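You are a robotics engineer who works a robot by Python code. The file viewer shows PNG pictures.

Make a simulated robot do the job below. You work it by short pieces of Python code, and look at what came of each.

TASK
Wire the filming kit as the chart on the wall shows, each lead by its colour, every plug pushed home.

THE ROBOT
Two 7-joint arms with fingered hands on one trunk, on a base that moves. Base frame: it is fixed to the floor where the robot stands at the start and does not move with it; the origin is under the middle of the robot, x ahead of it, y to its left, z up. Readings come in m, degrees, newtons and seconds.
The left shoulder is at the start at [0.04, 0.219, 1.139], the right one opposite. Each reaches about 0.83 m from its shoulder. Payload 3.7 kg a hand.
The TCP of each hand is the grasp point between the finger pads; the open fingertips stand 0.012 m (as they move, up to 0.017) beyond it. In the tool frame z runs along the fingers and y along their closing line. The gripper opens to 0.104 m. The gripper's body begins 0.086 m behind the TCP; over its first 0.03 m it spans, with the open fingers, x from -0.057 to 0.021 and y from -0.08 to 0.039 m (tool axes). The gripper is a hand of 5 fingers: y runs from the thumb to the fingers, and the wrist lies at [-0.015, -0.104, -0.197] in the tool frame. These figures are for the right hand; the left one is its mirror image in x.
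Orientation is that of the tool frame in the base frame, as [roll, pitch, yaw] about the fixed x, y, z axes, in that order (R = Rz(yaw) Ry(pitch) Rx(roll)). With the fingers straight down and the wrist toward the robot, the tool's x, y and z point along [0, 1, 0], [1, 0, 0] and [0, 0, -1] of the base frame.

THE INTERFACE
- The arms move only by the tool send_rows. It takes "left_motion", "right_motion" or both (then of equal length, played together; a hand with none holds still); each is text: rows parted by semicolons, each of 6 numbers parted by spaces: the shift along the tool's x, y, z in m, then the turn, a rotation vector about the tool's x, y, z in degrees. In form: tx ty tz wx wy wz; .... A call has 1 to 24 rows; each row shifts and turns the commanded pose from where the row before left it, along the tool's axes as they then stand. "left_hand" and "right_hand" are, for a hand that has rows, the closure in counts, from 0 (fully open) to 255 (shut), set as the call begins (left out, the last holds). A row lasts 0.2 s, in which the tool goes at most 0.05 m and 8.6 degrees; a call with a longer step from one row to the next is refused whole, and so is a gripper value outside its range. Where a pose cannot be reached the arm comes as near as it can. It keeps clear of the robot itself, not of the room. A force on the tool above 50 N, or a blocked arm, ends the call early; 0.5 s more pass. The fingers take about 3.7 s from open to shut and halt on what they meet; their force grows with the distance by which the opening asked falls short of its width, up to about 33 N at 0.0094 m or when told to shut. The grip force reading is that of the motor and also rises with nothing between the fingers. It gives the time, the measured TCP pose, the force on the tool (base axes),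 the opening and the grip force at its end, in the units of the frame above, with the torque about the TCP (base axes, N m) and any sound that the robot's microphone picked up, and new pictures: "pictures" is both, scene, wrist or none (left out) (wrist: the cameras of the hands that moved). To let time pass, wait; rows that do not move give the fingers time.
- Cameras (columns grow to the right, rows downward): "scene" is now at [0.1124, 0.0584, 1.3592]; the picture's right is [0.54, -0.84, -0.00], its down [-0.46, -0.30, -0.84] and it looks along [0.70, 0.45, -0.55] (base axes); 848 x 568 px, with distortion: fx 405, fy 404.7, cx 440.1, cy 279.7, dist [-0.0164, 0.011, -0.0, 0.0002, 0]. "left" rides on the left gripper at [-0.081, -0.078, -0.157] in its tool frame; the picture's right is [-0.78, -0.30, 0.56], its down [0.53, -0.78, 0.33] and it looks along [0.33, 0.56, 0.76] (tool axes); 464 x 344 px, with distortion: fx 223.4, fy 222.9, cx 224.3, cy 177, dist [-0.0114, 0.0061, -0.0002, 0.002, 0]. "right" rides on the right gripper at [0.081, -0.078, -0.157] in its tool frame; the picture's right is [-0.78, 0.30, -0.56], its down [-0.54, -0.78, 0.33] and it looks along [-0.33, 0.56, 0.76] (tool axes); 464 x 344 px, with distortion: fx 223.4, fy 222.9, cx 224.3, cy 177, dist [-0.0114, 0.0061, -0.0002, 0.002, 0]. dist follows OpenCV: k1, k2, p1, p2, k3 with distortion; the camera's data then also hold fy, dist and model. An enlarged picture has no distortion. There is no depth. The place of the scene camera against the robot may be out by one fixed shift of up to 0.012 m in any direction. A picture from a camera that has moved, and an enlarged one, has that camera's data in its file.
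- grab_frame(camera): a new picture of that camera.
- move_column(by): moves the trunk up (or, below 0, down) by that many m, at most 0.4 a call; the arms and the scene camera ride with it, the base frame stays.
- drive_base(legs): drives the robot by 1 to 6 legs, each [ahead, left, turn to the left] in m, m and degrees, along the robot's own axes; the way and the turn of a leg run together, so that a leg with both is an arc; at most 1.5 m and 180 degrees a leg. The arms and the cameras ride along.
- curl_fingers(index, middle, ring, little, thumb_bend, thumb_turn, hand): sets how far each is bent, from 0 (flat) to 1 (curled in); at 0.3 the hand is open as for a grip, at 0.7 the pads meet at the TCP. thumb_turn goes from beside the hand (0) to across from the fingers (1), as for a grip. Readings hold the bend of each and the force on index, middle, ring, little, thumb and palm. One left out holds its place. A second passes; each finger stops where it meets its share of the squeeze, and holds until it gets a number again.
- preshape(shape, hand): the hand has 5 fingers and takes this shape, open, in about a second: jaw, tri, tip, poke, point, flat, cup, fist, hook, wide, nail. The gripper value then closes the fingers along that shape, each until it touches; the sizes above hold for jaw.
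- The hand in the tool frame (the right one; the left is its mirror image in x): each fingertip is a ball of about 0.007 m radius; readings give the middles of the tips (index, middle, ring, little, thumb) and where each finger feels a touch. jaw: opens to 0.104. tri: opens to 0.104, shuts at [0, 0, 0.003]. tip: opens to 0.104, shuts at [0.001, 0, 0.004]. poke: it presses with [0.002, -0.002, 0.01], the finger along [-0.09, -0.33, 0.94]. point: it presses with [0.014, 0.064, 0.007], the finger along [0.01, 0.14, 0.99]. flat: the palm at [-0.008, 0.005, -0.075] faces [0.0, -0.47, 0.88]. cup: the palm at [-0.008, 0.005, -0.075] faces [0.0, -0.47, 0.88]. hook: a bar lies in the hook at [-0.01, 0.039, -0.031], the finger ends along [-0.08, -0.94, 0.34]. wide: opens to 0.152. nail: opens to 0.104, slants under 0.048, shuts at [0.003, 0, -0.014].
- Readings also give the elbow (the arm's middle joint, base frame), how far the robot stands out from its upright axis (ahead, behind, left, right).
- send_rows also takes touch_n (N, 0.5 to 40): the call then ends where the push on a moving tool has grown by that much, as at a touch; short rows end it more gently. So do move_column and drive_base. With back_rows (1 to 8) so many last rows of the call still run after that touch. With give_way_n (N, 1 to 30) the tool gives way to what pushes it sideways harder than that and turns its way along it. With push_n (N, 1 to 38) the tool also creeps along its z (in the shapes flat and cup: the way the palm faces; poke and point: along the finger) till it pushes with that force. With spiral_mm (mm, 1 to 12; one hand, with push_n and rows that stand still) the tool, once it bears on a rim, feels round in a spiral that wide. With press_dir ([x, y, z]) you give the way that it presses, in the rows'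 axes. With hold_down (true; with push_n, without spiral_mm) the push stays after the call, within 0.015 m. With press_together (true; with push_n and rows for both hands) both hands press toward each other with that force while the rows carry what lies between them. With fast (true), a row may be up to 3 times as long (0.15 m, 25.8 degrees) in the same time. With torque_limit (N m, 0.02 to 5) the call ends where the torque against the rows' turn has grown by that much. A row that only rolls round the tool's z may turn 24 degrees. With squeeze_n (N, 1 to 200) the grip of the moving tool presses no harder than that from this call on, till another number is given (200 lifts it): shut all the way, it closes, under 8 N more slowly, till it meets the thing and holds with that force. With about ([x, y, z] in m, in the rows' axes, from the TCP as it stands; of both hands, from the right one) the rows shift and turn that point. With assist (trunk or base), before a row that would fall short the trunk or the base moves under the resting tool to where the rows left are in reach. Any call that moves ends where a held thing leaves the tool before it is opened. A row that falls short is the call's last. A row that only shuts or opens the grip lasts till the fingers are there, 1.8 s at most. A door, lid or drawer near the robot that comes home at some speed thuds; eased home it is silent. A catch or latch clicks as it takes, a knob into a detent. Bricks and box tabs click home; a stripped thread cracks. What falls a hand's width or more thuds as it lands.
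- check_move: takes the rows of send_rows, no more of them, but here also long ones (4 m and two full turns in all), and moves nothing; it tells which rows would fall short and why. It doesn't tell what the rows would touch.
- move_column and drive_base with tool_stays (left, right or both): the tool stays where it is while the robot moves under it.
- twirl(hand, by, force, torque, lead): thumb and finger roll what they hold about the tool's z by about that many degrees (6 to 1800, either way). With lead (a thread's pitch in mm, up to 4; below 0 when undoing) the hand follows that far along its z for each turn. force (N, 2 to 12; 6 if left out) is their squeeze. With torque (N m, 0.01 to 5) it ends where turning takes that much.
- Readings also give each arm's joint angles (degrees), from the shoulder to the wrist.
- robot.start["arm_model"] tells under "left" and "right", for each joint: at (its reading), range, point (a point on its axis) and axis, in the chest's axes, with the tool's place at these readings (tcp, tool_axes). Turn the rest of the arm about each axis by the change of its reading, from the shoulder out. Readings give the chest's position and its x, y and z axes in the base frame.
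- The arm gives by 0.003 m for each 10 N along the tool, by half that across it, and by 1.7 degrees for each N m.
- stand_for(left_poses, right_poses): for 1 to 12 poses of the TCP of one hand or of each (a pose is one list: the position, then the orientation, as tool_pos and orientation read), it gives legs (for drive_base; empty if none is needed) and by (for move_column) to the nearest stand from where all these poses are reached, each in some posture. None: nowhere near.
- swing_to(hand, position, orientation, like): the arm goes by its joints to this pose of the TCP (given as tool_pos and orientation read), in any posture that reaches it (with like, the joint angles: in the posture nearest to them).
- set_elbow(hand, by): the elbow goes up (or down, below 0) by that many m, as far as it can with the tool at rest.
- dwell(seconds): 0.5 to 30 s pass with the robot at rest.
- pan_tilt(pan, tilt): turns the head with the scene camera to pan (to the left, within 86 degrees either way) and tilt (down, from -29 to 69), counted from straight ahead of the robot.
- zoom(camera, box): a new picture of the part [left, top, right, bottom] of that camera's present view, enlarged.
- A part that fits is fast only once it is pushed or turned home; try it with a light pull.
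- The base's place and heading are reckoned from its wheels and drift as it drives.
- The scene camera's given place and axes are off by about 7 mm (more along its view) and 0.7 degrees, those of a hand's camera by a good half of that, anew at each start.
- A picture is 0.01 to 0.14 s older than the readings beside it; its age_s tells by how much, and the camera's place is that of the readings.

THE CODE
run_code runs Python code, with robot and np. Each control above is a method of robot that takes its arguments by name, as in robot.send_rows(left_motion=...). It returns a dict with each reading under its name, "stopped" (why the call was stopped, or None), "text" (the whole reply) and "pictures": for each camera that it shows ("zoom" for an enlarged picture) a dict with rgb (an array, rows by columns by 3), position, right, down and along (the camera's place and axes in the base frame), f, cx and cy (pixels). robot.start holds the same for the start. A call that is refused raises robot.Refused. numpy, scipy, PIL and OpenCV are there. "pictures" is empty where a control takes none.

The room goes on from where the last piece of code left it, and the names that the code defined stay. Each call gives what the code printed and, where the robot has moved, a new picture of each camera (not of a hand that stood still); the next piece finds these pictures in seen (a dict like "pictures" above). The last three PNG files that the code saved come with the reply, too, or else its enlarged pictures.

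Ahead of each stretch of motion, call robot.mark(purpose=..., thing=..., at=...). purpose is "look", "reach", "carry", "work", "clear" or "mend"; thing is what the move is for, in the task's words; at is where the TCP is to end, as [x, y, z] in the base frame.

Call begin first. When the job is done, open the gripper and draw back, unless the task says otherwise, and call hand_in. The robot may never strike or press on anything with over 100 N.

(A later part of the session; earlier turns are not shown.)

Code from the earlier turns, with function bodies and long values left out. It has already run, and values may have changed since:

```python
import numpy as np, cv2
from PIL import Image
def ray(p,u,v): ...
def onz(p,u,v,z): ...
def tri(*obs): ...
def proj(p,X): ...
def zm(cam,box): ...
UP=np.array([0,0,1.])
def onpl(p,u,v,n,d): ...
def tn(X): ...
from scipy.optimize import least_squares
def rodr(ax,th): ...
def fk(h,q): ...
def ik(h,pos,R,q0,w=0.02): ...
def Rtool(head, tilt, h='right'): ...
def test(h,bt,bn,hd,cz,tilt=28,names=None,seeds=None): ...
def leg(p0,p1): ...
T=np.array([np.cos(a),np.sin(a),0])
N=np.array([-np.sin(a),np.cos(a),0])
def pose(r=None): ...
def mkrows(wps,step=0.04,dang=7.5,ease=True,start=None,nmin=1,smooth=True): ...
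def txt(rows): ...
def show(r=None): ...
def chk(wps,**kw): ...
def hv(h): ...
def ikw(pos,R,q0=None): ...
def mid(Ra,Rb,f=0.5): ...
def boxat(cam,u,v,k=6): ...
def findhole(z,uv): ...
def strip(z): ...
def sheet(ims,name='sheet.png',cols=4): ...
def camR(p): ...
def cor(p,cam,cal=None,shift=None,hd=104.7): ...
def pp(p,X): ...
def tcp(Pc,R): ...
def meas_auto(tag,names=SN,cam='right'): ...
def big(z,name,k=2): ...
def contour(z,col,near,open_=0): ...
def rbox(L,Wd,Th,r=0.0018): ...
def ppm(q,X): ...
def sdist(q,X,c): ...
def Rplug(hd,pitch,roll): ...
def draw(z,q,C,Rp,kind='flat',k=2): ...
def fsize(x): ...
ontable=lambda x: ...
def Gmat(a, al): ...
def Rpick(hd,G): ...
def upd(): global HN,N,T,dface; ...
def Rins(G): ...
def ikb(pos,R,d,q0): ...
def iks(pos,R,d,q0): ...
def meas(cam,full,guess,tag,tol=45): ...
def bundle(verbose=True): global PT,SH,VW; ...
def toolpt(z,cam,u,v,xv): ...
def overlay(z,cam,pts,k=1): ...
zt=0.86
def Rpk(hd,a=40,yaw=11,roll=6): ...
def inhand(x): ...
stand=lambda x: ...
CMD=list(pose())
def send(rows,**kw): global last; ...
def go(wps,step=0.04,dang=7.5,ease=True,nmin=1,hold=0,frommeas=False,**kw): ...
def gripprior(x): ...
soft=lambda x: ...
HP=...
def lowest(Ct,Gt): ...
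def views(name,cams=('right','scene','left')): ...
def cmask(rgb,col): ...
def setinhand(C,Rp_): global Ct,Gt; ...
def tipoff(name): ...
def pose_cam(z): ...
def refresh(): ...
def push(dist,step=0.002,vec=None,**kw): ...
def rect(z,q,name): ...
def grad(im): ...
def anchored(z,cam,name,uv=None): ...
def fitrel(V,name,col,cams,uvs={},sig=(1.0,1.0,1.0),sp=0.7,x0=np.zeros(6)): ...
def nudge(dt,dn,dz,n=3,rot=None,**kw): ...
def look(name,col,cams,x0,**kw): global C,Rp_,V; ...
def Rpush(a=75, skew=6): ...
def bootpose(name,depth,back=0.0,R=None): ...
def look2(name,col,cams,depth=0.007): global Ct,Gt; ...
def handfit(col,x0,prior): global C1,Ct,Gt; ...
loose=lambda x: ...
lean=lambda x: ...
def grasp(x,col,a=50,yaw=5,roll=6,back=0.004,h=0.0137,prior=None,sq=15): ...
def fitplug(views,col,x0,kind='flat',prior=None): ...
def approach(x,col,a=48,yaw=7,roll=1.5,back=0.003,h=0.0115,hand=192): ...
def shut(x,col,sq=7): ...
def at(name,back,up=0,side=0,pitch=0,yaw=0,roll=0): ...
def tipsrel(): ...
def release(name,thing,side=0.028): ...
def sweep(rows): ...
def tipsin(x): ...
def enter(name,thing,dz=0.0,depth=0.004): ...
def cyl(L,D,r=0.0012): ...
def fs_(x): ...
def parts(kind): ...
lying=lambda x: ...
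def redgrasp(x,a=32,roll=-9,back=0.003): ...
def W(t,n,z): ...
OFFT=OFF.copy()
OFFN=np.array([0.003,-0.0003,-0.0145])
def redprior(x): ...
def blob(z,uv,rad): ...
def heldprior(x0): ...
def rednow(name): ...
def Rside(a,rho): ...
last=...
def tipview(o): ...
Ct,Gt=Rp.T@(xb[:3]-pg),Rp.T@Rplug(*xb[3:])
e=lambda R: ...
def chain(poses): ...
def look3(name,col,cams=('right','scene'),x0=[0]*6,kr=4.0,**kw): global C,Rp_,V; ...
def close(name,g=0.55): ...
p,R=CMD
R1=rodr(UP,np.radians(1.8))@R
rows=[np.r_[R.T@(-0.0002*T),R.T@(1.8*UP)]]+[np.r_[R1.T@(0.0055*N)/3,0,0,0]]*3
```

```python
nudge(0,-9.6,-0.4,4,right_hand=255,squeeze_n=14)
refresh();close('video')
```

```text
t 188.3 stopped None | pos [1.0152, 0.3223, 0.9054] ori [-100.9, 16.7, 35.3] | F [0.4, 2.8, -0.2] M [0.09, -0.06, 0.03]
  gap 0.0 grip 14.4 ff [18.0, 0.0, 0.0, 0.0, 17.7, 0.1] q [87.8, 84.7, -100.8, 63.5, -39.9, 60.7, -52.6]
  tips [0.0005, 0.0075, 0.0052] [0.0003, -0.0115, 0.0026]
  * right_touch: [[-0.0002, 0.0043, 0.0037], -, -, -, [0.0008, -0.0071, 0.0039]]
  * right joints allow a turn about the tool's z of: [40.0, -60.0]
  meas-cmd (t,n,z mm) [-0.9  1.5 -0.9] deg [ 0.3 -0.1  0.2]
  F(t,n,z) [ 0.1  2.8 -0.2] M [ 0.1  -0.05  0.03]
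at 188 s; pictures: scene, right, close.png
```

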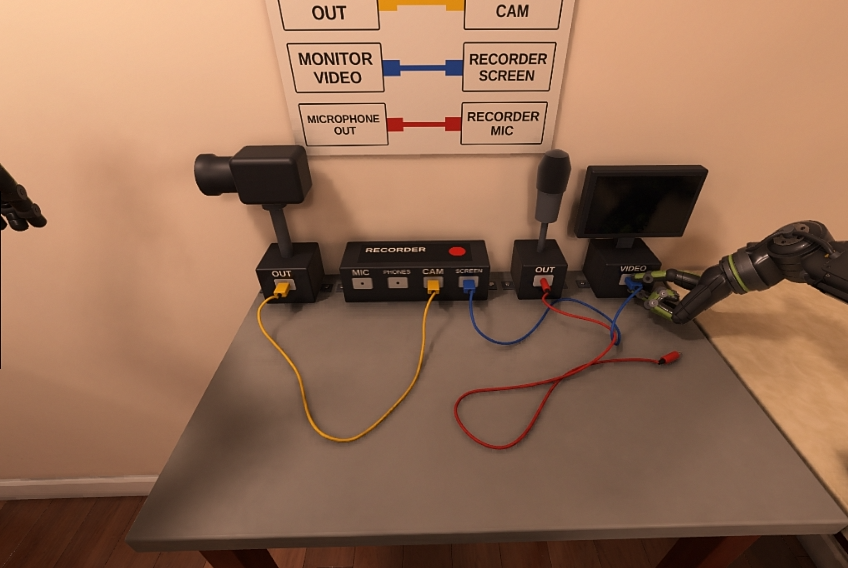

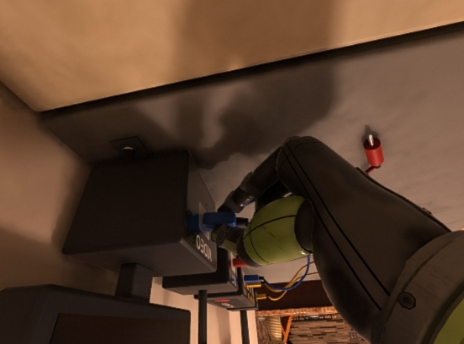

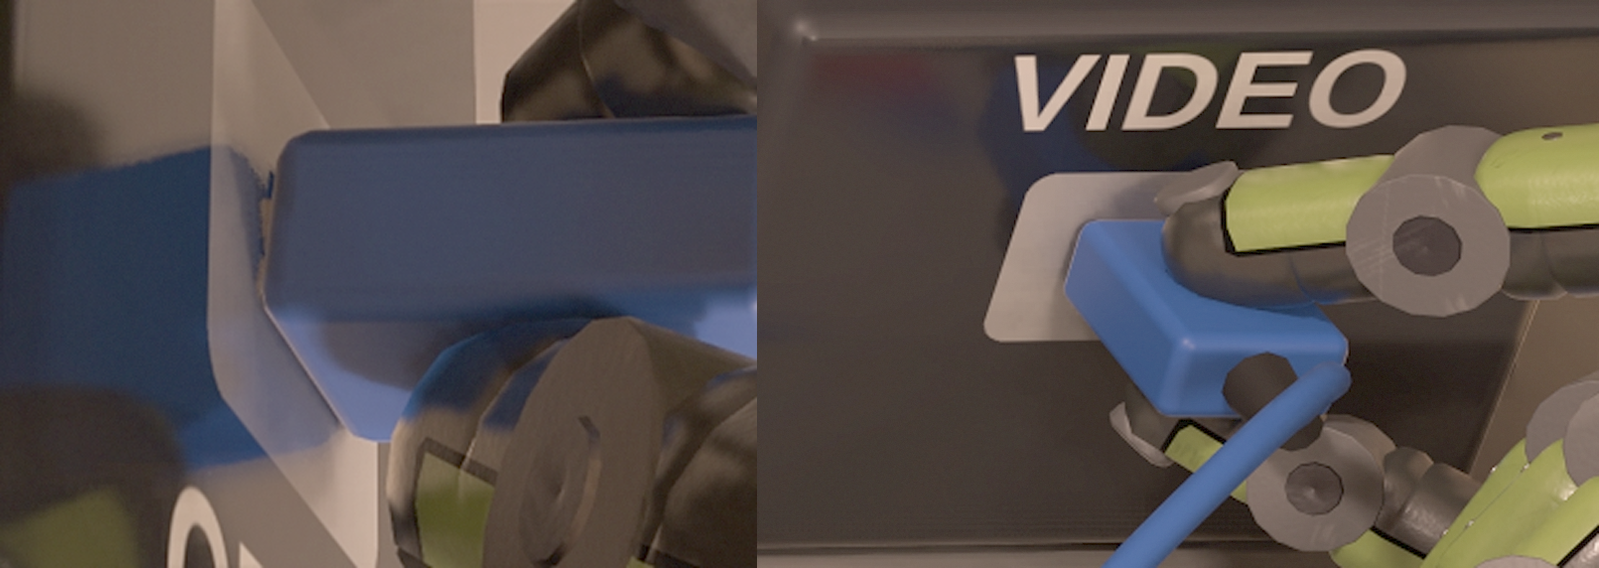

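```python
zr=zm('scene',boxat('scene',668,357,9))
xr=fitplug([('scene',zr)],'r',[1.008,0.191,0.866,17,0,0],kind='round',prior=lying)
print(OFFN,OFFT)
p,R=CMD
for hd in (xr[3],30,45):
  for a,ro in ((12,0),(5,0),(12,-8)):
    Rn=Rpk(hd,a,0,ro);pg=np.r_[xr[:2],zt+0.007]-Rn@OFFN
    print(hd,a,ro,chain([(p+0.036*T,R),(p+0.036*T-0.04*N+0.04*UP,mid(R,Rn,.3)),(pg+0.05*UP,Rn),(pg,Rn)]))
```

```text
fit [  1.0085   0.1908   0.866   17.8086   0.0825 -89.9876] cost 60.8 n 147
[ 0.003  -0.0003 -0.0145] [0.0003 0.0002 0.0034]
17.80856580830742 12 0 every row is in reach
right fingertips at the last pose, as now bent (base frame): [[1.012, 0.183, 0.847], [0.988, 0.187, 0.908], [0.97, 0.183, 0.91], [0.958, 0.179, 0.913], [1.005, 0.202, 0.849]]
17.80856580830742 5 0 every row is in reach
right fingertips at the last pose, as now bent (base frame): [[1.01, 0.183, 0.847], [0.993, 0.188, 0.91], [0.975, 0.185, 0.914], [0.964, 0.181, 0.918], [1.003, 0.201, 0.849]]
17.80856580830742 12 -8 every row is in reach
right fingertips at the last pose, as now bent (base frame): [[1.011, 0.186, 0.846], [0.99, 0.181, 0.908], [0.972, 0.178, 0.91], [0.96, 0.173, 0.913], [1.004, 0.204, 0.851]]
30 12 0 every row is in reach
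right fingertips at the last pose, as now bent (base frame): [[1.014, 0.184, 0.847], [0.989, 0.183, 0.908], [0.973, 0.176, 0.91], [0.961, 0.169, 0.913], [1.002, 0.201, 0.849]]
30 5 0 every row is in reach
right fingertips at the last pose, as now bent (base frame): [[1.012, 0.183, 0.847], [0.993, 0.185, 0.91], [0.977, 0.178, 0.914], [0.967, 0.172, 0.918], [1.0, 0.2, 0.849]]
30 12 -8 every row is in reach
right fingertips at the last pose, as now bent (base frame): [[1.012, 0.187, 0.846], [0.992, 0.178, 0.908], [0.976, 0.17, 0.91], [0.965, 0.164, 0.913], [1.001, 0.203, 0.851]]
45 12 0 every row is in reach
right fingertips at the last pose, as now bent (base frame): [[1.015, 0.186, 0.847], [0.992, 0.178, 0.908], [0.978, 0.167, 0.91], [0.969, 0.158, 0.912], [1.0, 0.199, 0.849]]
45 5 0 every row is in reach
right fingertips at the last pose, as now bent (base frame): [[1.013, 0.185, 0.847], [0.995, 0.182, 0.91], [0.981, 0.171, 0.914], [0.973, 0.162, 0.918], [0.998, 0.198, 0.849]]
45 12 -8 every row is in reach
right fingertips at the last pose, as now bent (base frame): [[1.013, 0.188, 0.846], [0.996, 0.174, 0.908], [0.982, 0.163, 0.91], [0.973, 0.153, 0.913], [0.998, 0.201, 0.851]]
at 188 s; pictures: scene, fit0.png
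```

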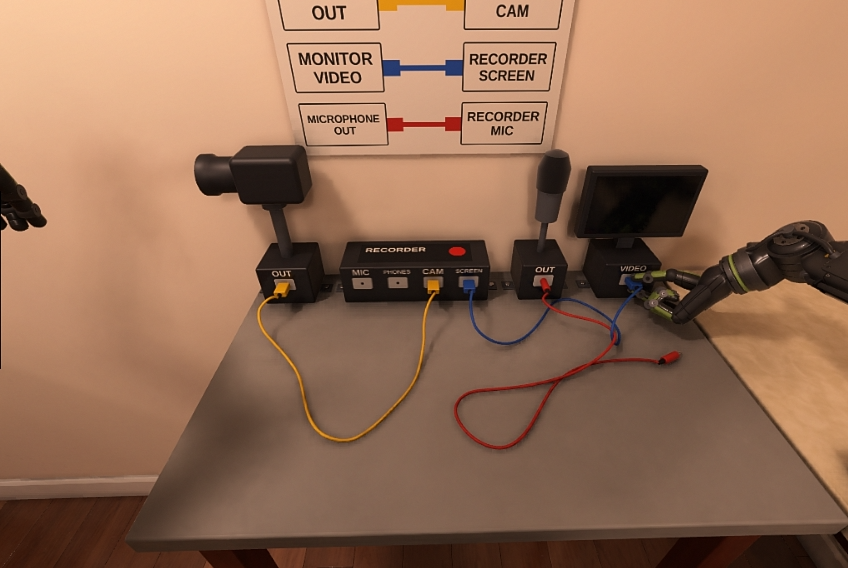

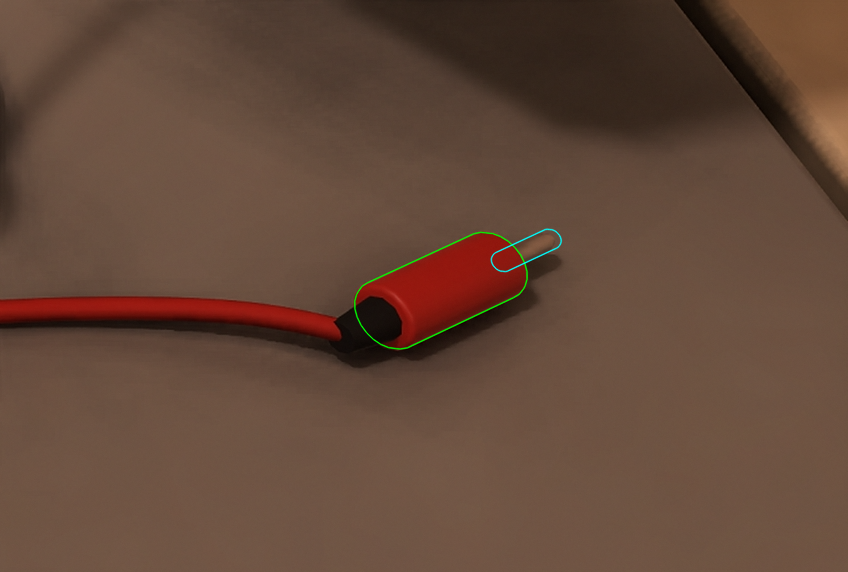

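```python
KIND='round';TIPL=0.0277;OFF=OFFN
p,R=pose();CMD[:]=[p,R]
Rn=Rpk(xr[3],12,0,0);pg=tcp(np.r_[xr[:2],zt+0.007]-0.002*hv(xr[3]),Rn);ph=pg+0.08*UP
wp0=[(p+0.012*T+0.004*UP-0.002*N,R),(p+0.036*T+0.010*UP-0.008*N,R)]
p1=wp0[-1][0]
wp=[(p1+0.005*T-0.035*N+0.032*UP,mid(R,Rn,.12)),(ph,Rn)]
rows0=mkrows(wp0,0.013,7.5,start=(p,R));rows=mkrows(wp,0.025,7.8,start=(p1,R));print(len(rows0),len(rows));sweep(rows0+rows)
c=robot.check_move(right_motion=txt(rows0+rows))['text'];print(c);print(ikw(pg,Rn),ikw(ph,Rn))
assert c.startswith('every')
robot.mark(purpose='clear',thing='blue plug at MONITOR VIDEO',at=[float(v) for v in p1])
send([np.zeros(6)],right_hand=190)
send(rows0);close('video')
```

```text
4 13
cam nearest the devices [1.162 0.403 0.993]
wrist nearest the devices [0.884 0.377 1.122]
tcp nearest the devices [0.978 0.436 0.907]
knuckle height [0.014 0.018 0.021 0.022 0.032 0.052 0.064 0.069 0.074 0.079 0.083 0.085
 0.087 0.088 0.089 0.09  0.09 ]
every row is in reach
right fingertips at the last pose, as now bent (base frame): [[1.01, 0.181, 0.929], [0.985, 0.185, 0.99], [0.968, 0.182, 0.992], [0.956, 0.178, 0.994], [1.002, 0.2, 0.931]]
(array([ 101.,   63., -120.,   74.,  -86.,  110.,    9.]), np.float64(0.0), np.float64(5.1)) (array([ 120.,   61., -134.,   76.,  -79.,  115.,    8.]), np.float64(0.0), np.float64(0.0))
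t 189.8 stopped None | pos [1.015, 0.3203, 0.9062] ori [-100.9, 16.8, 35.2] | F [0.5, -0.9, 0.4] M [-0.01, 0.04, -0.03]
  gap 0.0272 grip 0.0 ff [0.0, 0.1, 0.1, 0.1, 0.0, 0.0] q [87.8, 84.8, -100.9, 63.5, -39.9, 60.9, -52.5]
  tips [0.0002, 0.0214, 0.0035] [0.0006, -0.0207, 0.0035]
  * left_mean force: [0.0, -0.14, 0.15]
  * right_mean force: [0.09, 0.82, -0.46]
  * right joints allow a turn about the tool's z of: [40.0, -60.0]
  meas-cmd (t,n,z mm) [-0.5 -1.8  1.1] deg [-0.1  0.1 -0.2]
t 191.4 stopped None | pos [1.0513, 0.3073, 0.915] ori [-101.0, 16.9, 35.2] | F [-0.6, 0.2, 0.4] M [0.02, 0.01, -0.01]
  gap 0.0265 grip 0.1 ff [0.1, 0.0, 0.0, 0.0, 0.0, 0.0] q [87.8, 85.9, -99.5, 58.0, -39.1, 66.7, -56.2]
  tips [0.0002, 0.0214, 0.0035] [0.0006, -0.0207, 0.0035]
  * right joints allow a turn about the tool's z of: [30.0, -70.0]
  meas-cmd (t,n,z mm) [ 1.  -2.5 -0.1] deg [-0.2  0.1 -0.2]
at 191 s; pictures: scene, right, close.png
```

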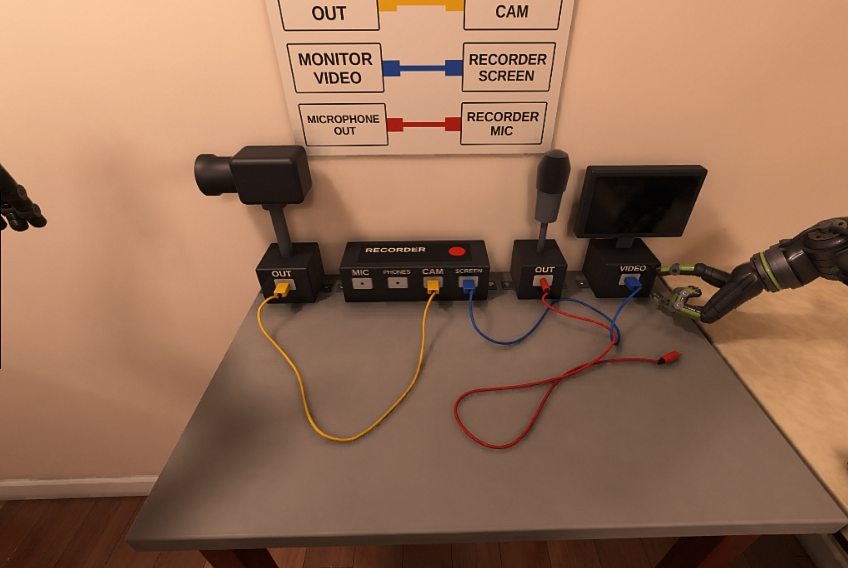

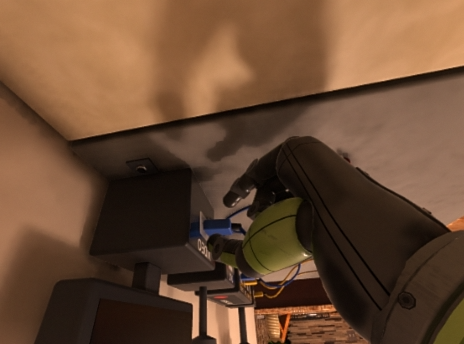

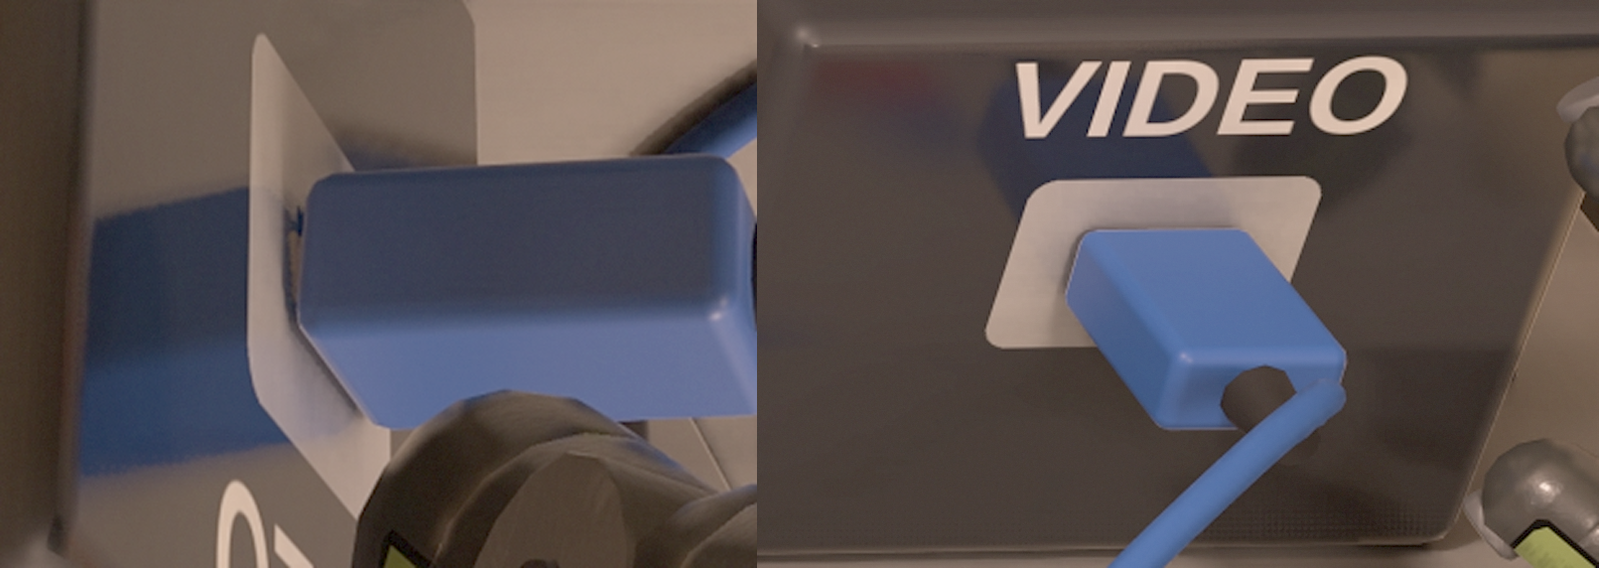

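```python
def depth(name,col,kind,cams=('scene',)):
    tl=0.023 if kind=='flat' else 0.0277;B=parts(kind)[0];VV=[];d0=tl-0.014
    for cam in cams:
        full=robot.grab_frame(camera=cam)['pictures'][cam];u,v=proj(cor(full,cam),PT[name]-0.012*N)[0]
        z=zm(cam,boxat(cam,u,v,9 if cam=='scene' else 4.5));q=anchored(z,cam,name,None);VV.append((q,contour(z,col,pp(q,PT[name]-0.018*N+0.003*UP)),z))
    def mk(x):
        Rq=Rplug(HN+x[1],x[2],x[3]);return PT[name]+Rq[:,0]*(x[0]/1000-tl),Rq
    def f(x):
        Cq,Rq=mk(x);d=np.concatenate([sdist(q,B@Rq.T+Cq,c) for q,c,z in VV])
        return np.r_[np.where(d>0,1.2,-1)*fs*np.sqrt(d**2/(fs**2+d**2)),x[1:]/1.5]
    x=np.array([d0*1000,0,0,0.])
    for fs in (3,1.5): x=least_squares(f,x).x
    print(name,'depth mm, yaw, pitch, roll',x.round(2));q,c,z=VV[0];return draw(z,q,*mk(x),kind,1)[134:434,274:574]
ims=[depth(*a) for a in [('camout','y','flat'),('cam','y','flat'),('screen','b','flat'),('video','b','flat'),('micout','r','round')]]
Image.fromarray(np.hstack(ims)).save('d.png')
```

```text
scene plate offset mm -0.625 0.375
camout depth mm, yaw, pitch, roll [ 9.25 -2.74  1.25 -1.08]
scene plate offset mm -0.875 0.25
cam depth mm, yaw, pitch, roll [ 9.86 -0.32  0.03  0.84]
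scene plate offset mm -1.1250000000000002 0.125
screen depth mm, yaw, pitch, roll [ 9.65 -0.37 -1.57 -0.39]
scene plate offset mm -1.5 0.125
video depth mm, yaw, pitch, roll [ 9.26  0.28 -4.14  0.65]
scene plate offset mm -1.375 0.25
micout depth mm, yaw, pitch, roll [14.63  1.59  1.88  0.89]
at 191 s; pictures: d.png
```

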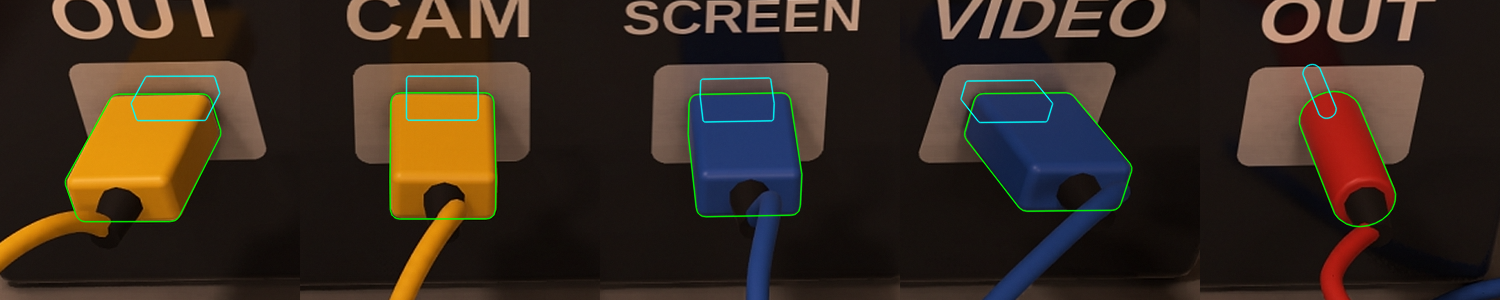

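```python
p1,R=CMD
for hd,a,ro in [(xr[3],12,0),(xr[3],20,0),(xr[3],12,8),(xr[3],12,-8),(26,16,-8)]:
    print(hd,a,ro,ikw(pg+0.075*UP,Rpk(hd,a,0,ro)))
Rh=Rpk(xr[3],14,0,-8);ph=pg+0.075*UP
wp=[(p1+0.005*T-0.035*N+0.032*UP,mid(R,Rh,.12)),(ph,Rh)]
rows=mkrows(wp,0.025,7.8,start=(p1,R));sweep(rows);c=robot.check_move(right_motion=txt(rows))['text'];print(c)
assert c.startswith('every') and ikw(ph,Rh)[2]>1
robot.mark(purpose='reach',thing='red plug',at=[float(v) for v in pg])
send(rows,right_hand=150)
last=robot.preshape(shape='nail',hand='right');show();refresh()
```

```text
17.80856580830742 12 0 (array([ 118.,   61., -132.,   76.,  -80.,  115.,    8.]), np.float64(0.0), np.float64(0.0))
17.80856580830742 20 0 (array([ 118.,   60., -133.,   80.,  -84.,  115.,   15.]), np.float64(0.0), np.float64(0.0))
17.80856580830742 12 8 (array([ 118.,   52., -144.,   68.,  -72.,  115.,    2.]), np.float64(0.0), np.float64(0.0))
17.80856580830742 12 -8 (array([ 115.,   69., -121.,   83.,  -86.,  115.,   12.]), np.float64(0.0), np.float64(0.4))
26 16 -8 (array([ 115.,   70., -120.,   89.,  -93.,  115.,   10.]), np.float64(0.0), np.float64(0.5))
cam nearest the devices [1.19  0.388 1.016]
wrist nearest the devices [0.89  0.349 1.127]
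tcp nearest the devices [1.009 0.42  0.923]
knuckle height [0.032 0.052 0.063 0.067 0.071 0.076 0.078 0.079 0.079 0.08  0.08  0.079]
every row is in reach
right fingertips at the last pose, as now bent (base frame): [[1.012, 0.169, 0.922], [0.988, 0.181, 0.972], [0.97, 0.178, 0.977], [0.958, 0.174, 0.981], [1.0, 0.209, 0.929]]
Traceback (most recent call last):
  File "code125", line 7, in <module>
    assert c.startswith('every') and ikw(ph,Rh)[2]>1
           ^^^^^^^^^^^^^^^^^^^^^^^^^^^^^^^^^^^^^^^^^
AssertionError
at 191 s; pictures: scene
```

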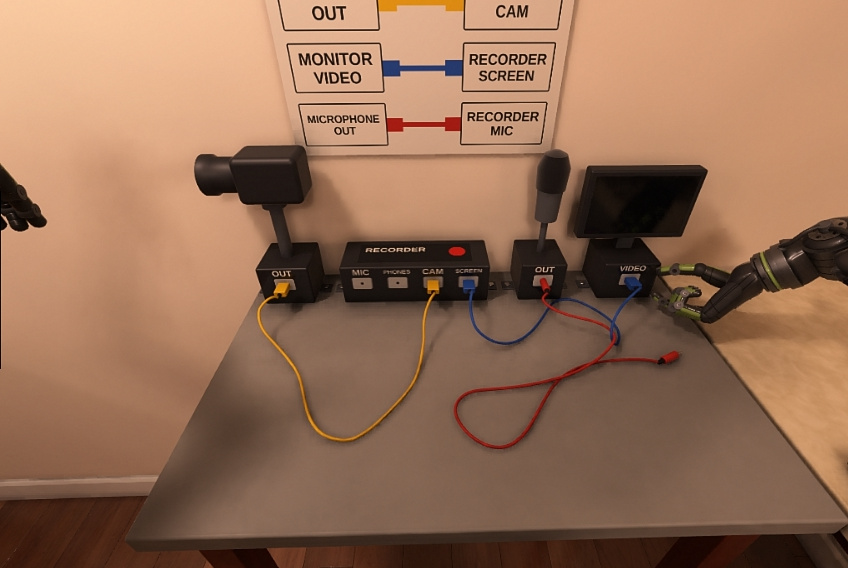

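```python
Rh=mid(R,Rn,.72);ph=pg+0.07*UP+0.012*T+0.012*N
print(ikw(ph,Rh),ikw(pg+0.025*UP,Rn),[round(float((ph+Rh@np.array(v))[2]-zt),3) for v in ([0,0.066,0.01],[0,-0.066,0.01],[-0.04,0.06,0])],tn(ph+Rh@np.array([0,-0.06,0])))
wp=[(p1+0.005*T-0.035*N+0.028*UP,mid(R,Rh,.15)),(ph,Rh)]
rows=mkrows(wp,0.025,7.8,start=(p1,R));sweep(rows);c=robot.check_move(right_motion=txt(rows))['text'];print(c)
assert c.startswith('every') and ikw(ph,Rh)[2]>1
robot.mark(purpose='reach',thing='red plug',at=[float(v) for v in pg])
send(rows,right_hand=150)
last=robot.preshape(shape='nail',hand='right');show();refresh()
```

```text
(array([ 105.,   79., -102.,   84.,  -89.,  109.,    1.]), np.float64(0.0), np.float64(6.0)) (array([ 106.,   63., -123.,   75.,  -85.,  112.,    9.]), np.float64(0.0), np.float64(2.8)) [0.029, 0.077, 0.039] [0.9657 0.3675 0.9439]
cam nearest the devices [1.19  0.389 1.015]
wrist nearest the devices [0.959 0.331 1.143]
tcp nearest the devices [1.009 0.42  0.922]
knuckle height [0.031 0.049 0.059 0.062 0.065 0.069 0.072 0.072 0.072 0.073]
every row is in reach
right fingertips at the last pose, as now bent (base frame): [[1.025, 0.182, 0.912], [1.014, 0.183, 0.968], [0.998, 0.178, 0.977], [0.988, 0.173, 0.983], [1.012, 0.218, 0.928]]
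t 193.9 stopped None | pos [1.0195, 0.1971, 0.9231] ori [-159.0, -1.9, 18.0] | F [0.1, 0.4, -0.1] M [-0.01, -0.05, -0.02]
  gap 0.0414 grip 0.1 ff [0.0, 0.0, 0.0, 0.0, 0.1, 0.1] q [95.0, 80.1, -89.2, 85.2, -91.1, 111.7, 1.7]
  tips [0.0003, 0.0289, 0.0035] [-0.0003, -0.0289, 0.0024]
  * right joints allow a turn about the tool's z of: [180.0, -160.0]
  meas-cmd (t,n,z mm) [-0.2 -3.4  0.9] deg [-0.2 -0.1 -0.4]
t 194.8 stopped None | pos [1.0193, 0.1974, 0.9233] ori [-158.8, -1.7, 18.0] | F [0.2, 0.1, 0.1] M [-0.01, 0.03, -0.01]
  gap 0.0898 grip 0.0 ff [0.0, 0.0, 0.1, 0.1, 0.0, 0.1] q [95.0, 80.1, -89.2, 85.2, -91.0, 111.6, 1.6]
  tips [-0.0004, 0.0578, 0.0022] [0.001, -0.0595, 0.0008]
at 195 s; pictures: scene, right
```

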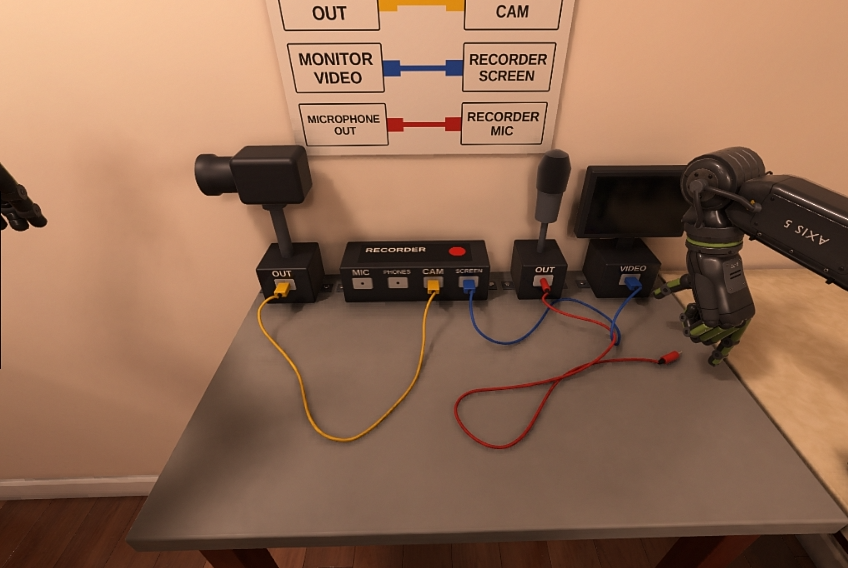

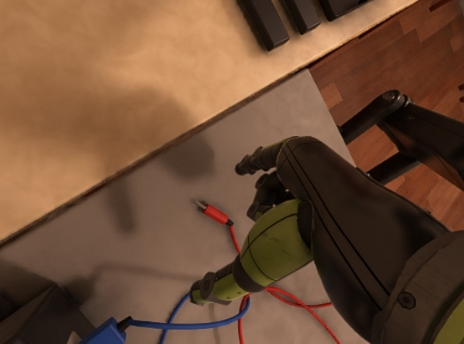

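```python
x=handfit('r',xr,lying)
Rn=Rpk(x[3],12,0,-2);pg=tcp(np.r_[x[:2],zt+0.007]-0.002*hv(x[3]),Rn)
rows=mkrows([(pg+0.027*UP,Rn)],0.012,4,start=tuple(CMD),nmin=9);c=robot.check_move(right_motion=txt(rows))['text'];print(c);assert c.startswith('every')
send(rows,right_hand=198)
x=handfit('r',x,lying)
```

```text
fit [  1.0099   0.1898   0.866   17.8281  -0.009  -89.9843] cost 36.9 n 126
tips in plug frame (idx,thumb) [[0.0112, -0.035, -0.0491], [0.0109, -0.0785, 0.0598]]
plug centre in tool [-0.0125  0.0244  0.0522] axis [0.9995 0.0142 0.0268] normal [ 0.0036 -0.933   0.3599]
every row is in reach
right fingertips at the last pose, as now bent (base frame): [[1.025, 0.132, 0.877], [0.99, 0.185, 0.925], [0.971, 0.182, 0.929], [0.959, 0.179, 0.934], [0.99, 0.244, 0.882]]
t 199.7 stopped None | pos [1.0066, 0.1885, 0.8806] ori [-178.2, -11.7, 17.1] | F [0.0, -0.4, -0.4] M [-0.02, 0.02, -0.04]
  gap 0.0232 grip 0.0 ff [0.0, 0.0, 0.1, 0.1, 0.1, 0.0] q [100.4, 66.7, -111.5, 78.4, -89.1, 115.4, 10.9]
  tips [0.0014, 0.0192, -0.0142] [0.0024, -0.0202, -0.0155]
  * right joints allow a turn about the tool's z of: [170.0, -180.0]
  meas-cmd (t,n,z mm) [-1.3 -1.1  1.4] deg [-0.3  0.2 -0.4]
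fit [  1.0091   0.1915   0.8659  17.6274  -0.0069 -89.9833] cost 77.2 n 156
tips in plug frame (idx,thumb) [[-0.0057, -0.0285, -0.0223], [-0.0048, -0.0313, 0.0171]]
plug centre in tool [ 0.001  -0.0022  0.0155] axis [ 0.9794 -0.0048  0.2021] normal [-0.0112 -0.9995  0.0306]
at 200 s; pictures: scene, right, fit0.png
```

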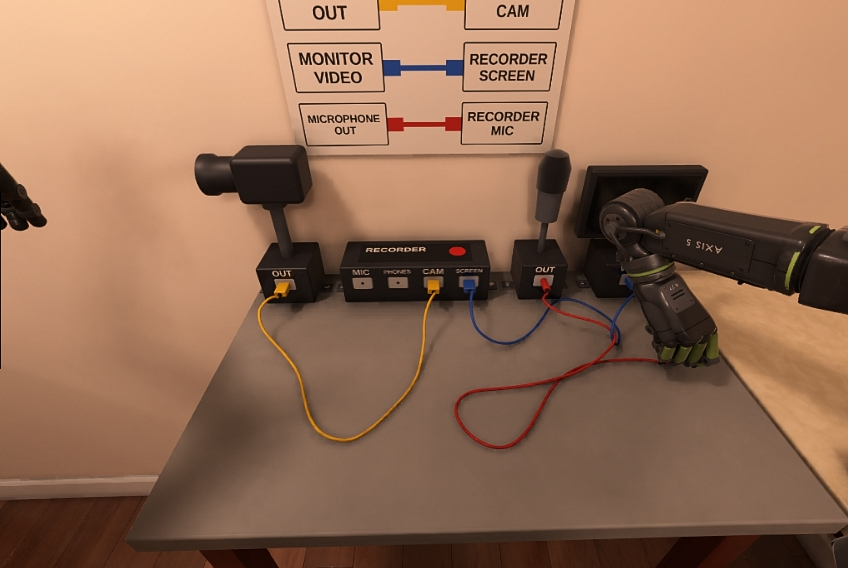

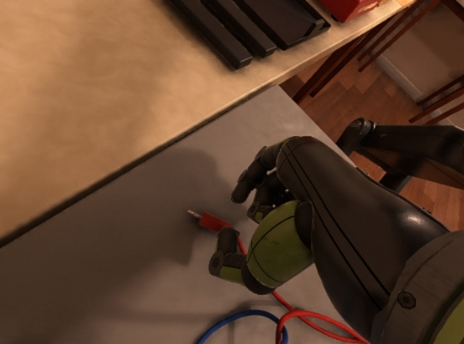

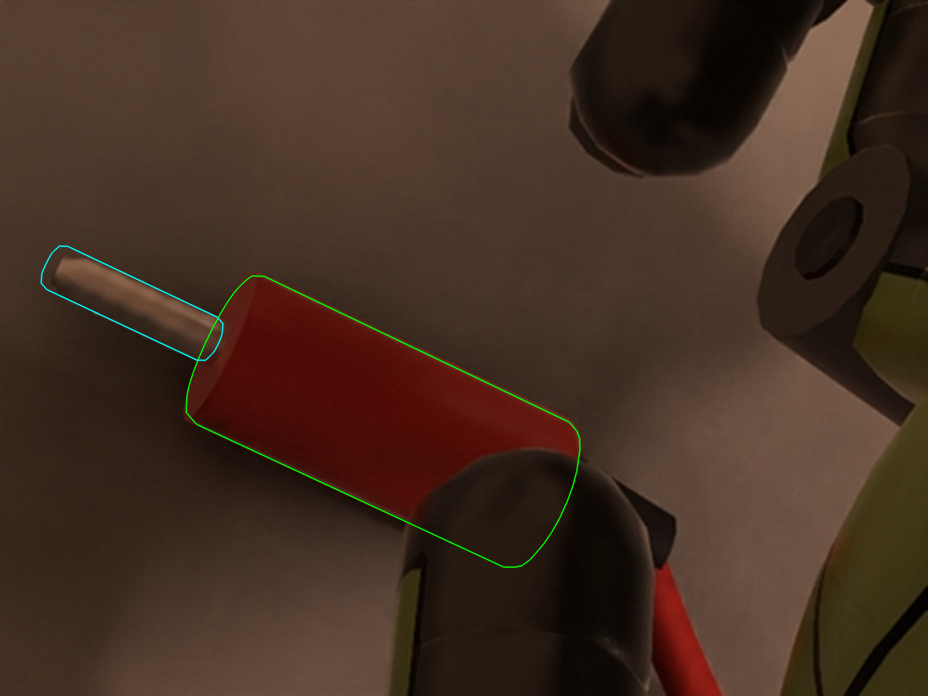

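```python
Rn=Rpk(x[3],11,0,0);pg=tcp(np.r_[x[:2],zt+0.0068]-0.0035*hv(x[3]),Rn)
go([(pg+0.012*UP,Rn),(pg,Rn)],step=0.006,dang=4,frommeas=True,touch_n=3)
x=handfit('r',x,lying)
```

```text
t 201.3 stopped None | pos [1.007, 0.1913, 0.8531] ori [-179.7, -11.1, 17.7] | F [1.4, -0.1, 2.3] M [0.03, 0.04, -0.02]
  gap 0.0234 grip 0.0 ff [0.0, 0.1, 0.0, 0.0, 2.8, 0.1] q [96.3, 64.2, -112.1, 74.5, -88.8, 112.6, 8.9]
  tips [0.0014, 0.0192, -0.0142] [0.0024, -0.0202, -0.0155]
  * right_touch: [-, -, -, -, [-0.0019, -0.0215, -0.0067]]
  * right joints allow a turn about the tool's z of: [170.0, -180.0]
  meas-cmd (t,n,z mm) [-0.8 -0.7  2.8] deg [ 0.   0.3 -0.3]
fit [  1.0093   0.1892   0.8661  17.9033  -0.0132 -90.0047] cost 129.0 n 215
tips in plug frame (idx,thumb) [[-0.0043, -0.003, -0.0177], [-0.0034, -0.0046, 0.0217]]
plug centre in tool [ 0.0049  0.0015 -0.0104] axis [ 0.9815 -0.003   0.1915] normal [-0.0037 -1.      0.0032]
at 201 s; pictures: scene, right, fit0.png
```

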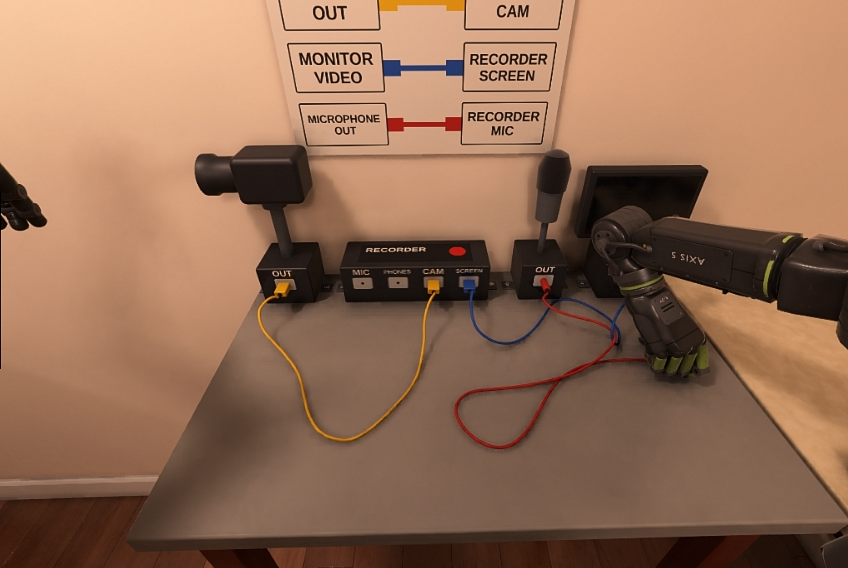

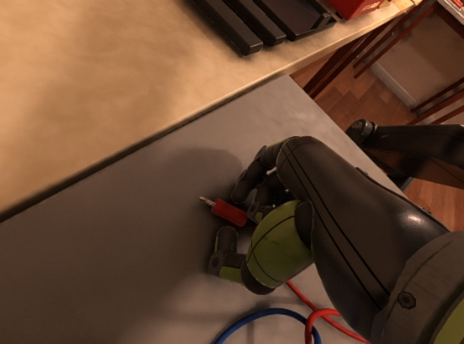

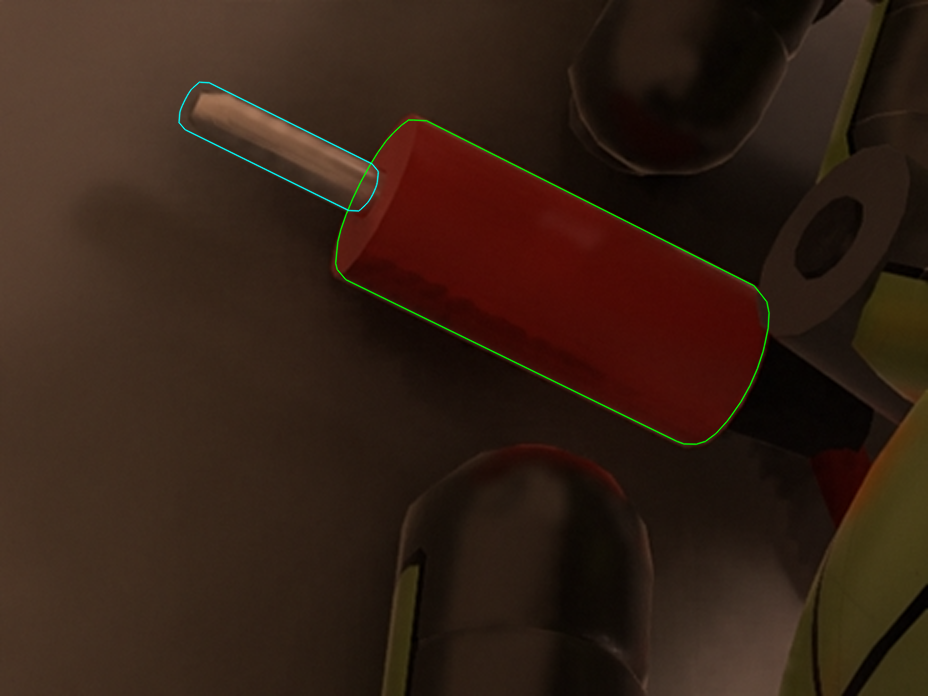

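```python
p,R=pose()
send([np.zeros(6)],right_hand=255,squeeze_n=5,push_n=3,press_dir=[float(v) for v in R.T@-UP])
x=handfit('r',x,redprior)
```

```text
t 202.8 stopped None | pos [1.0069, 0.1909, 0.8528] ori [-179.8, -11.1, 17.8] | F [0.4, 0.0, 1.9] M [-0.03, -0.02, 0.01]
  gap 0.0073 grip 5.2 ff [5.1, 0.1, 0.0, 0.0, 4.4, 0.0] q [96.3, 64.2, -112.2, 74.5, -88.7, 112.6, 8.9]
  tips [0.0039, 0.0088, -0.0138] [0.0029, -0.0127, -0.0155]
  * right_touch: [[0.0031, 0.006, -0.0122], -, -, -, [0.0027, -0.0074, -0.014]]
  * right joints allow a turn about the tool's z of: [170.0, -180.0]
  meas-cmd (t,n,z mm) [-0.9 -1.1  2.5] deg [-0.   0.3 -0.3]
fit [  1.0099   0.1926   0.8682  17.9972  -0.148  -90.001 ] cost 137.7 n 206
tips in plug frame (idx,thumb) [[-0.0035, -0.0006, -0.0106], [-0.0047, -0.0022, 0.0109]]
plug centre in tool [ 0.0072 -0.0018 -0.0125] axis [ 0.9811 -0.0045  0.1936] normal [-0.0049 -1.      0.0017]
at 203 s; pictures: scene, right, fit0.png
```

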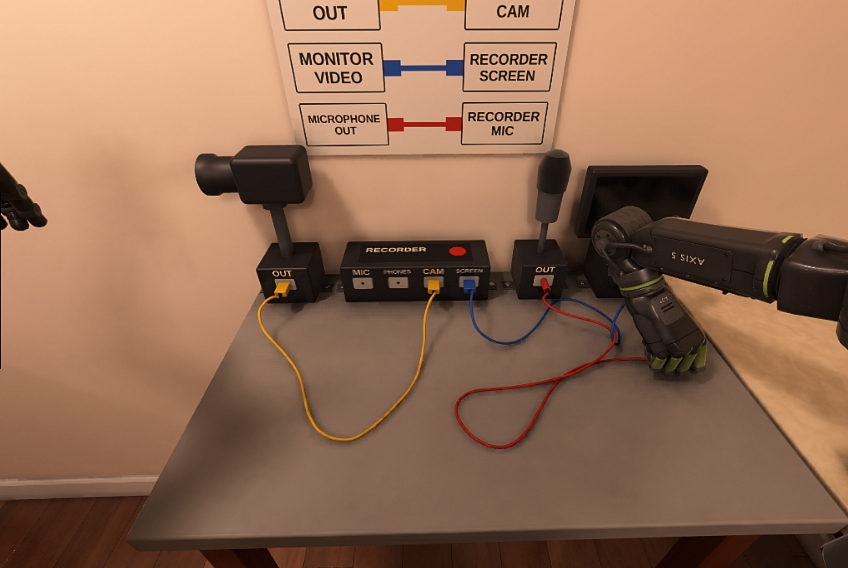

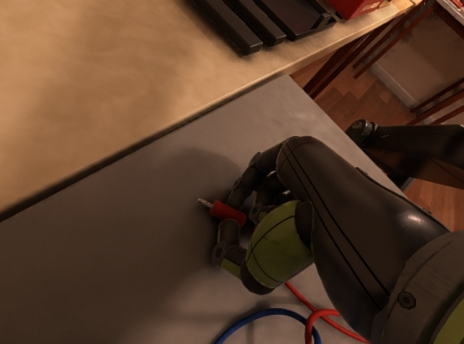

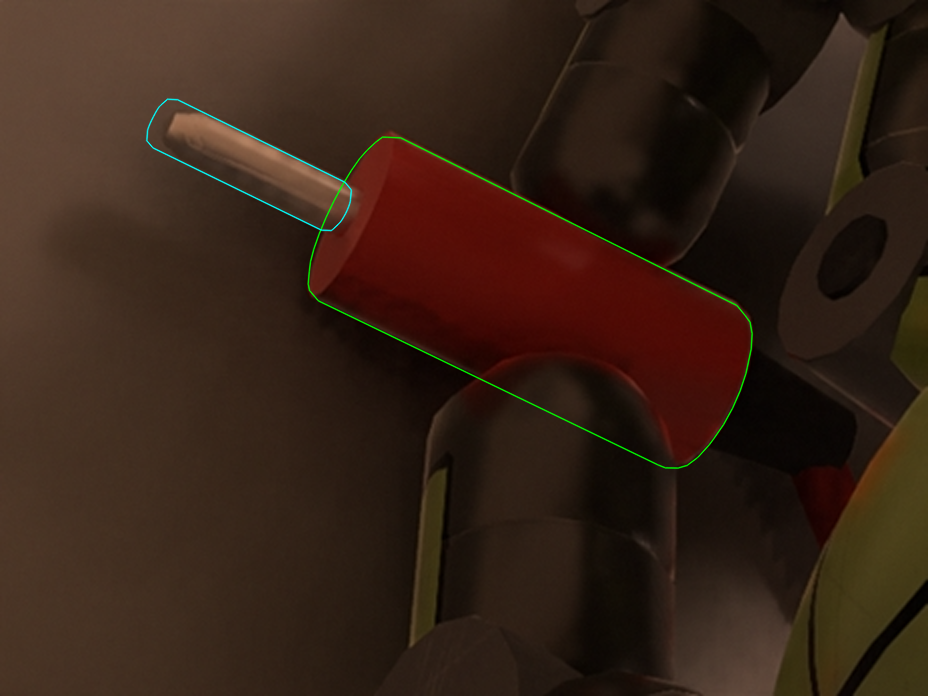

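```python
p,R=pose();CMD[:]=[p,R]
def plugpose(t_,n_,h,hd,roll,pitch=0):
    Rq=Rplug(hd,pitch,roll);Q=Rq@Gt.T;return W(t_,n_,zt+h)-Q@Ct,Q
pI,RI=at('mic',0.012,0.002,roll=-38)
wpA=[(p+0.016*UP,R),plugpose(0.955,0.28,0.04,30,-76),plugpose(0.86,0.235,0.05,55,-60),plugpose(0.76,0.235,0.055,72,-50)]
wpB=[plugpose(0.64,0.27,0.06,88,-42),plugpose(0.53,0.34,0.06,90,-38),(pI-0.02*N+0.006*UP,RI),(pI,RI)]
q=None
for w in wpA+wpB:
    r_=ikw(*w,q0=q);q=r_[0];print(r_, 'cam',tn(w[0]+w[1]@np.array([0.081,-0.078,-0.157])).round(3),'low',round(min((w[0]+w[1]@h)[2] for h in HP)-zt,3))
print(chain(wpA+wpB+[(pI+0.02*N,RI)]))
print([(tn(pI+0.017*N+RI@h-PT['mic'])).round(3).tolist() for h in HP])
OFF=OFFT;R2_=Rside(52,80);p2=tcp(PT['mic']-0.03*N,R2_);OFF=OFFN
print(ikw(p2,R2_,q),[(tn(p2+R2_@h-PT['mic'])).round(3).tolist() for h in HP])
print(chain(wpA+wpB+[(pI+0.02*N,RI),(p2,R2_),(p2+0.02*N,rodr(T,np.radians(-7))@rodr(UP,np.radians(-5))@R2_)]))
```

```text
(array([ 105.,   63., -122.,   75.,  -84.,  112.,    9.]), np.float64(0.0), np.float64(3.3)) cam [0.99  0.396 1.04 ] low 0.029
(array([ 102.,   77., -106.,  101.,  -94.,  109.,   12.]), np.float64(0.0), np.float64(5.8)) cam [0.97  0.335 1.07 ] low 0.036
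(array([ 85.,  85., -83., 127., -98.,  99.,   7.]), np.float64(0.0), np.float64(15.9)) cam [0.892 0.268 1.083] low 0.037
(array([ 90.,  77., -88., 129., -97.,  88.,   3.]), np.float64(0.0), np.float64(14.6)) cam [0.811 0.271 1.083] low 0.037
(array([ 92.,  59., -91., 116., -95.,  78.,  -8.]), np.float64(0.0), np.float64(28.0)) cam [0.702 0.32  1.081] low 0.038
(array([ 91.,  39., -92.,  90., -91.,  72., -16.]), np.float64(0.0), np.float64(42.6)) cam [0.601 0.393 1.076] low 0.036
(array([ 90.,  28., -92.,  70., -91.,  72., -18.]), np.float64(0.0), np.float64(43.3)) cam [0.572 0.442 1.068] low 0.028
(array([ 89.,  25., -91.,  63., -90.,  72., -23.]), np.float64(0.0), np.float64(43.5)) cam [0.572 0.462 1.062] low 0.022
every row is in reach
right fingertips at the last pose, as now bent (base frame): [[0.55, 0.372, 0.894], [0.567, 0.35, 0.925], [0.567, 0.333, 0.931], [0.568, 0.321, 0.934], [0.537, 0.373, 0.912]]
[[0.043, -0.029, -0.018], [0.076, -0.051, 0.007], [0.065, -0.069, -0.0], [0.066, -0.092, 0.007], [0.025, -0.062, -0.022], [0.087, -0.025, 0.018]]
(array([  81.,   35.,  -92.,   92., -139.,   55.,   53.]), np.float64(0.0), np.float64(24.6)) [[0.034, -0.057, -0.034], [0.051, -0.101, -0.032], [0.029, -0.105, -0.035], [0.018, -0.127, -0.032], [-0.001, -0.071, -0.033], [0.079, -0.091, -0.026]]
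every row is in reach
right fingertips at the last pose, as now bent (base frame): [[0.557, 0.371, 0.895], [0.56, 0.334, 0.914], [0.549, 0.32, 0.918], [0.541, 0.31, 0.919], [0.553, 0.373, 0.917]]
at 203 s; pictures: scene
```

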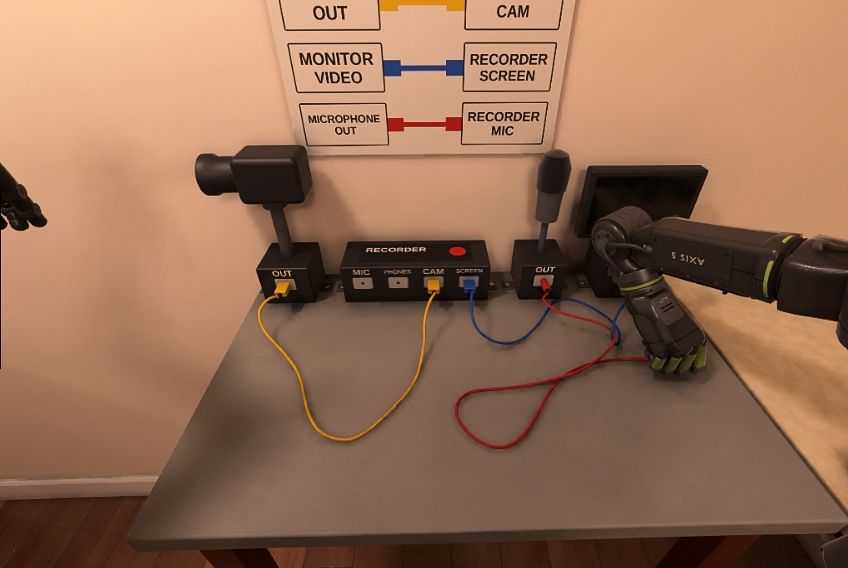

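```python
rows=mkrows(wpA,0.013,5,start=tuple(CMD));print(len(rows));c=robot.check_move(right_motion=txt(rows))['text'];assert c.startswith('every'),c
robot.mark(purpose='carry',thing='red plug to RECORDER MIC',at=[float(v) for v in pI])
send(rows);x=rednow('mic')
```

```text
23
t 208.2 stopped None | pos [0.7732, 0.1439, 0.8995] ori [-139.3, -8.3, 64.4] | F [0.4, -0.2, -0.4] M [0.0, 0.0, 0.0]
  gap 0.0079 grip 2.7 ff [2.9, 0.0, 0.0, 0.0, 2.7, 0.0] q [103.8, 76.9, -104.2, 130.0, -96.7, 84.1, 3.1]
  tips [0.0039, 0.0088, -0.0138] [0.002, -0.0139, -0.0156]
  * right_touch: [[0.0027, 0.0043, -0.0134], -, -, -, [0.0015, -0.0066, -0.0138]]
  * right joints allow a turn about the tool's z of: [230.0, -40.0]
  meas-cmd (t,n,z mm) [-0.4  0.5 -3.9] deg [-0.   0.  -0.2]
fit [  0.7822   0.1435   0.9131  72.6886  -0.2067 -49.9747] cost 433.7 n 339
tips in plug frame (idx,thumb) [[-0.0034, 0.0001, -0.0109], [-0.0053, -0.0013, 0.0118]]
plug centre in tool [ 0.0071 -0.0022 -0.0132] axis [ 0.9792 -0.0159  0.2022] normal [-0.0161 -0.9999 -0.0009]
tip [ 0.2701 -0.1966  0.0085] yaw -10.7 pitch -0.2
at 208 s; pictures: scene, right, fit0.png
```

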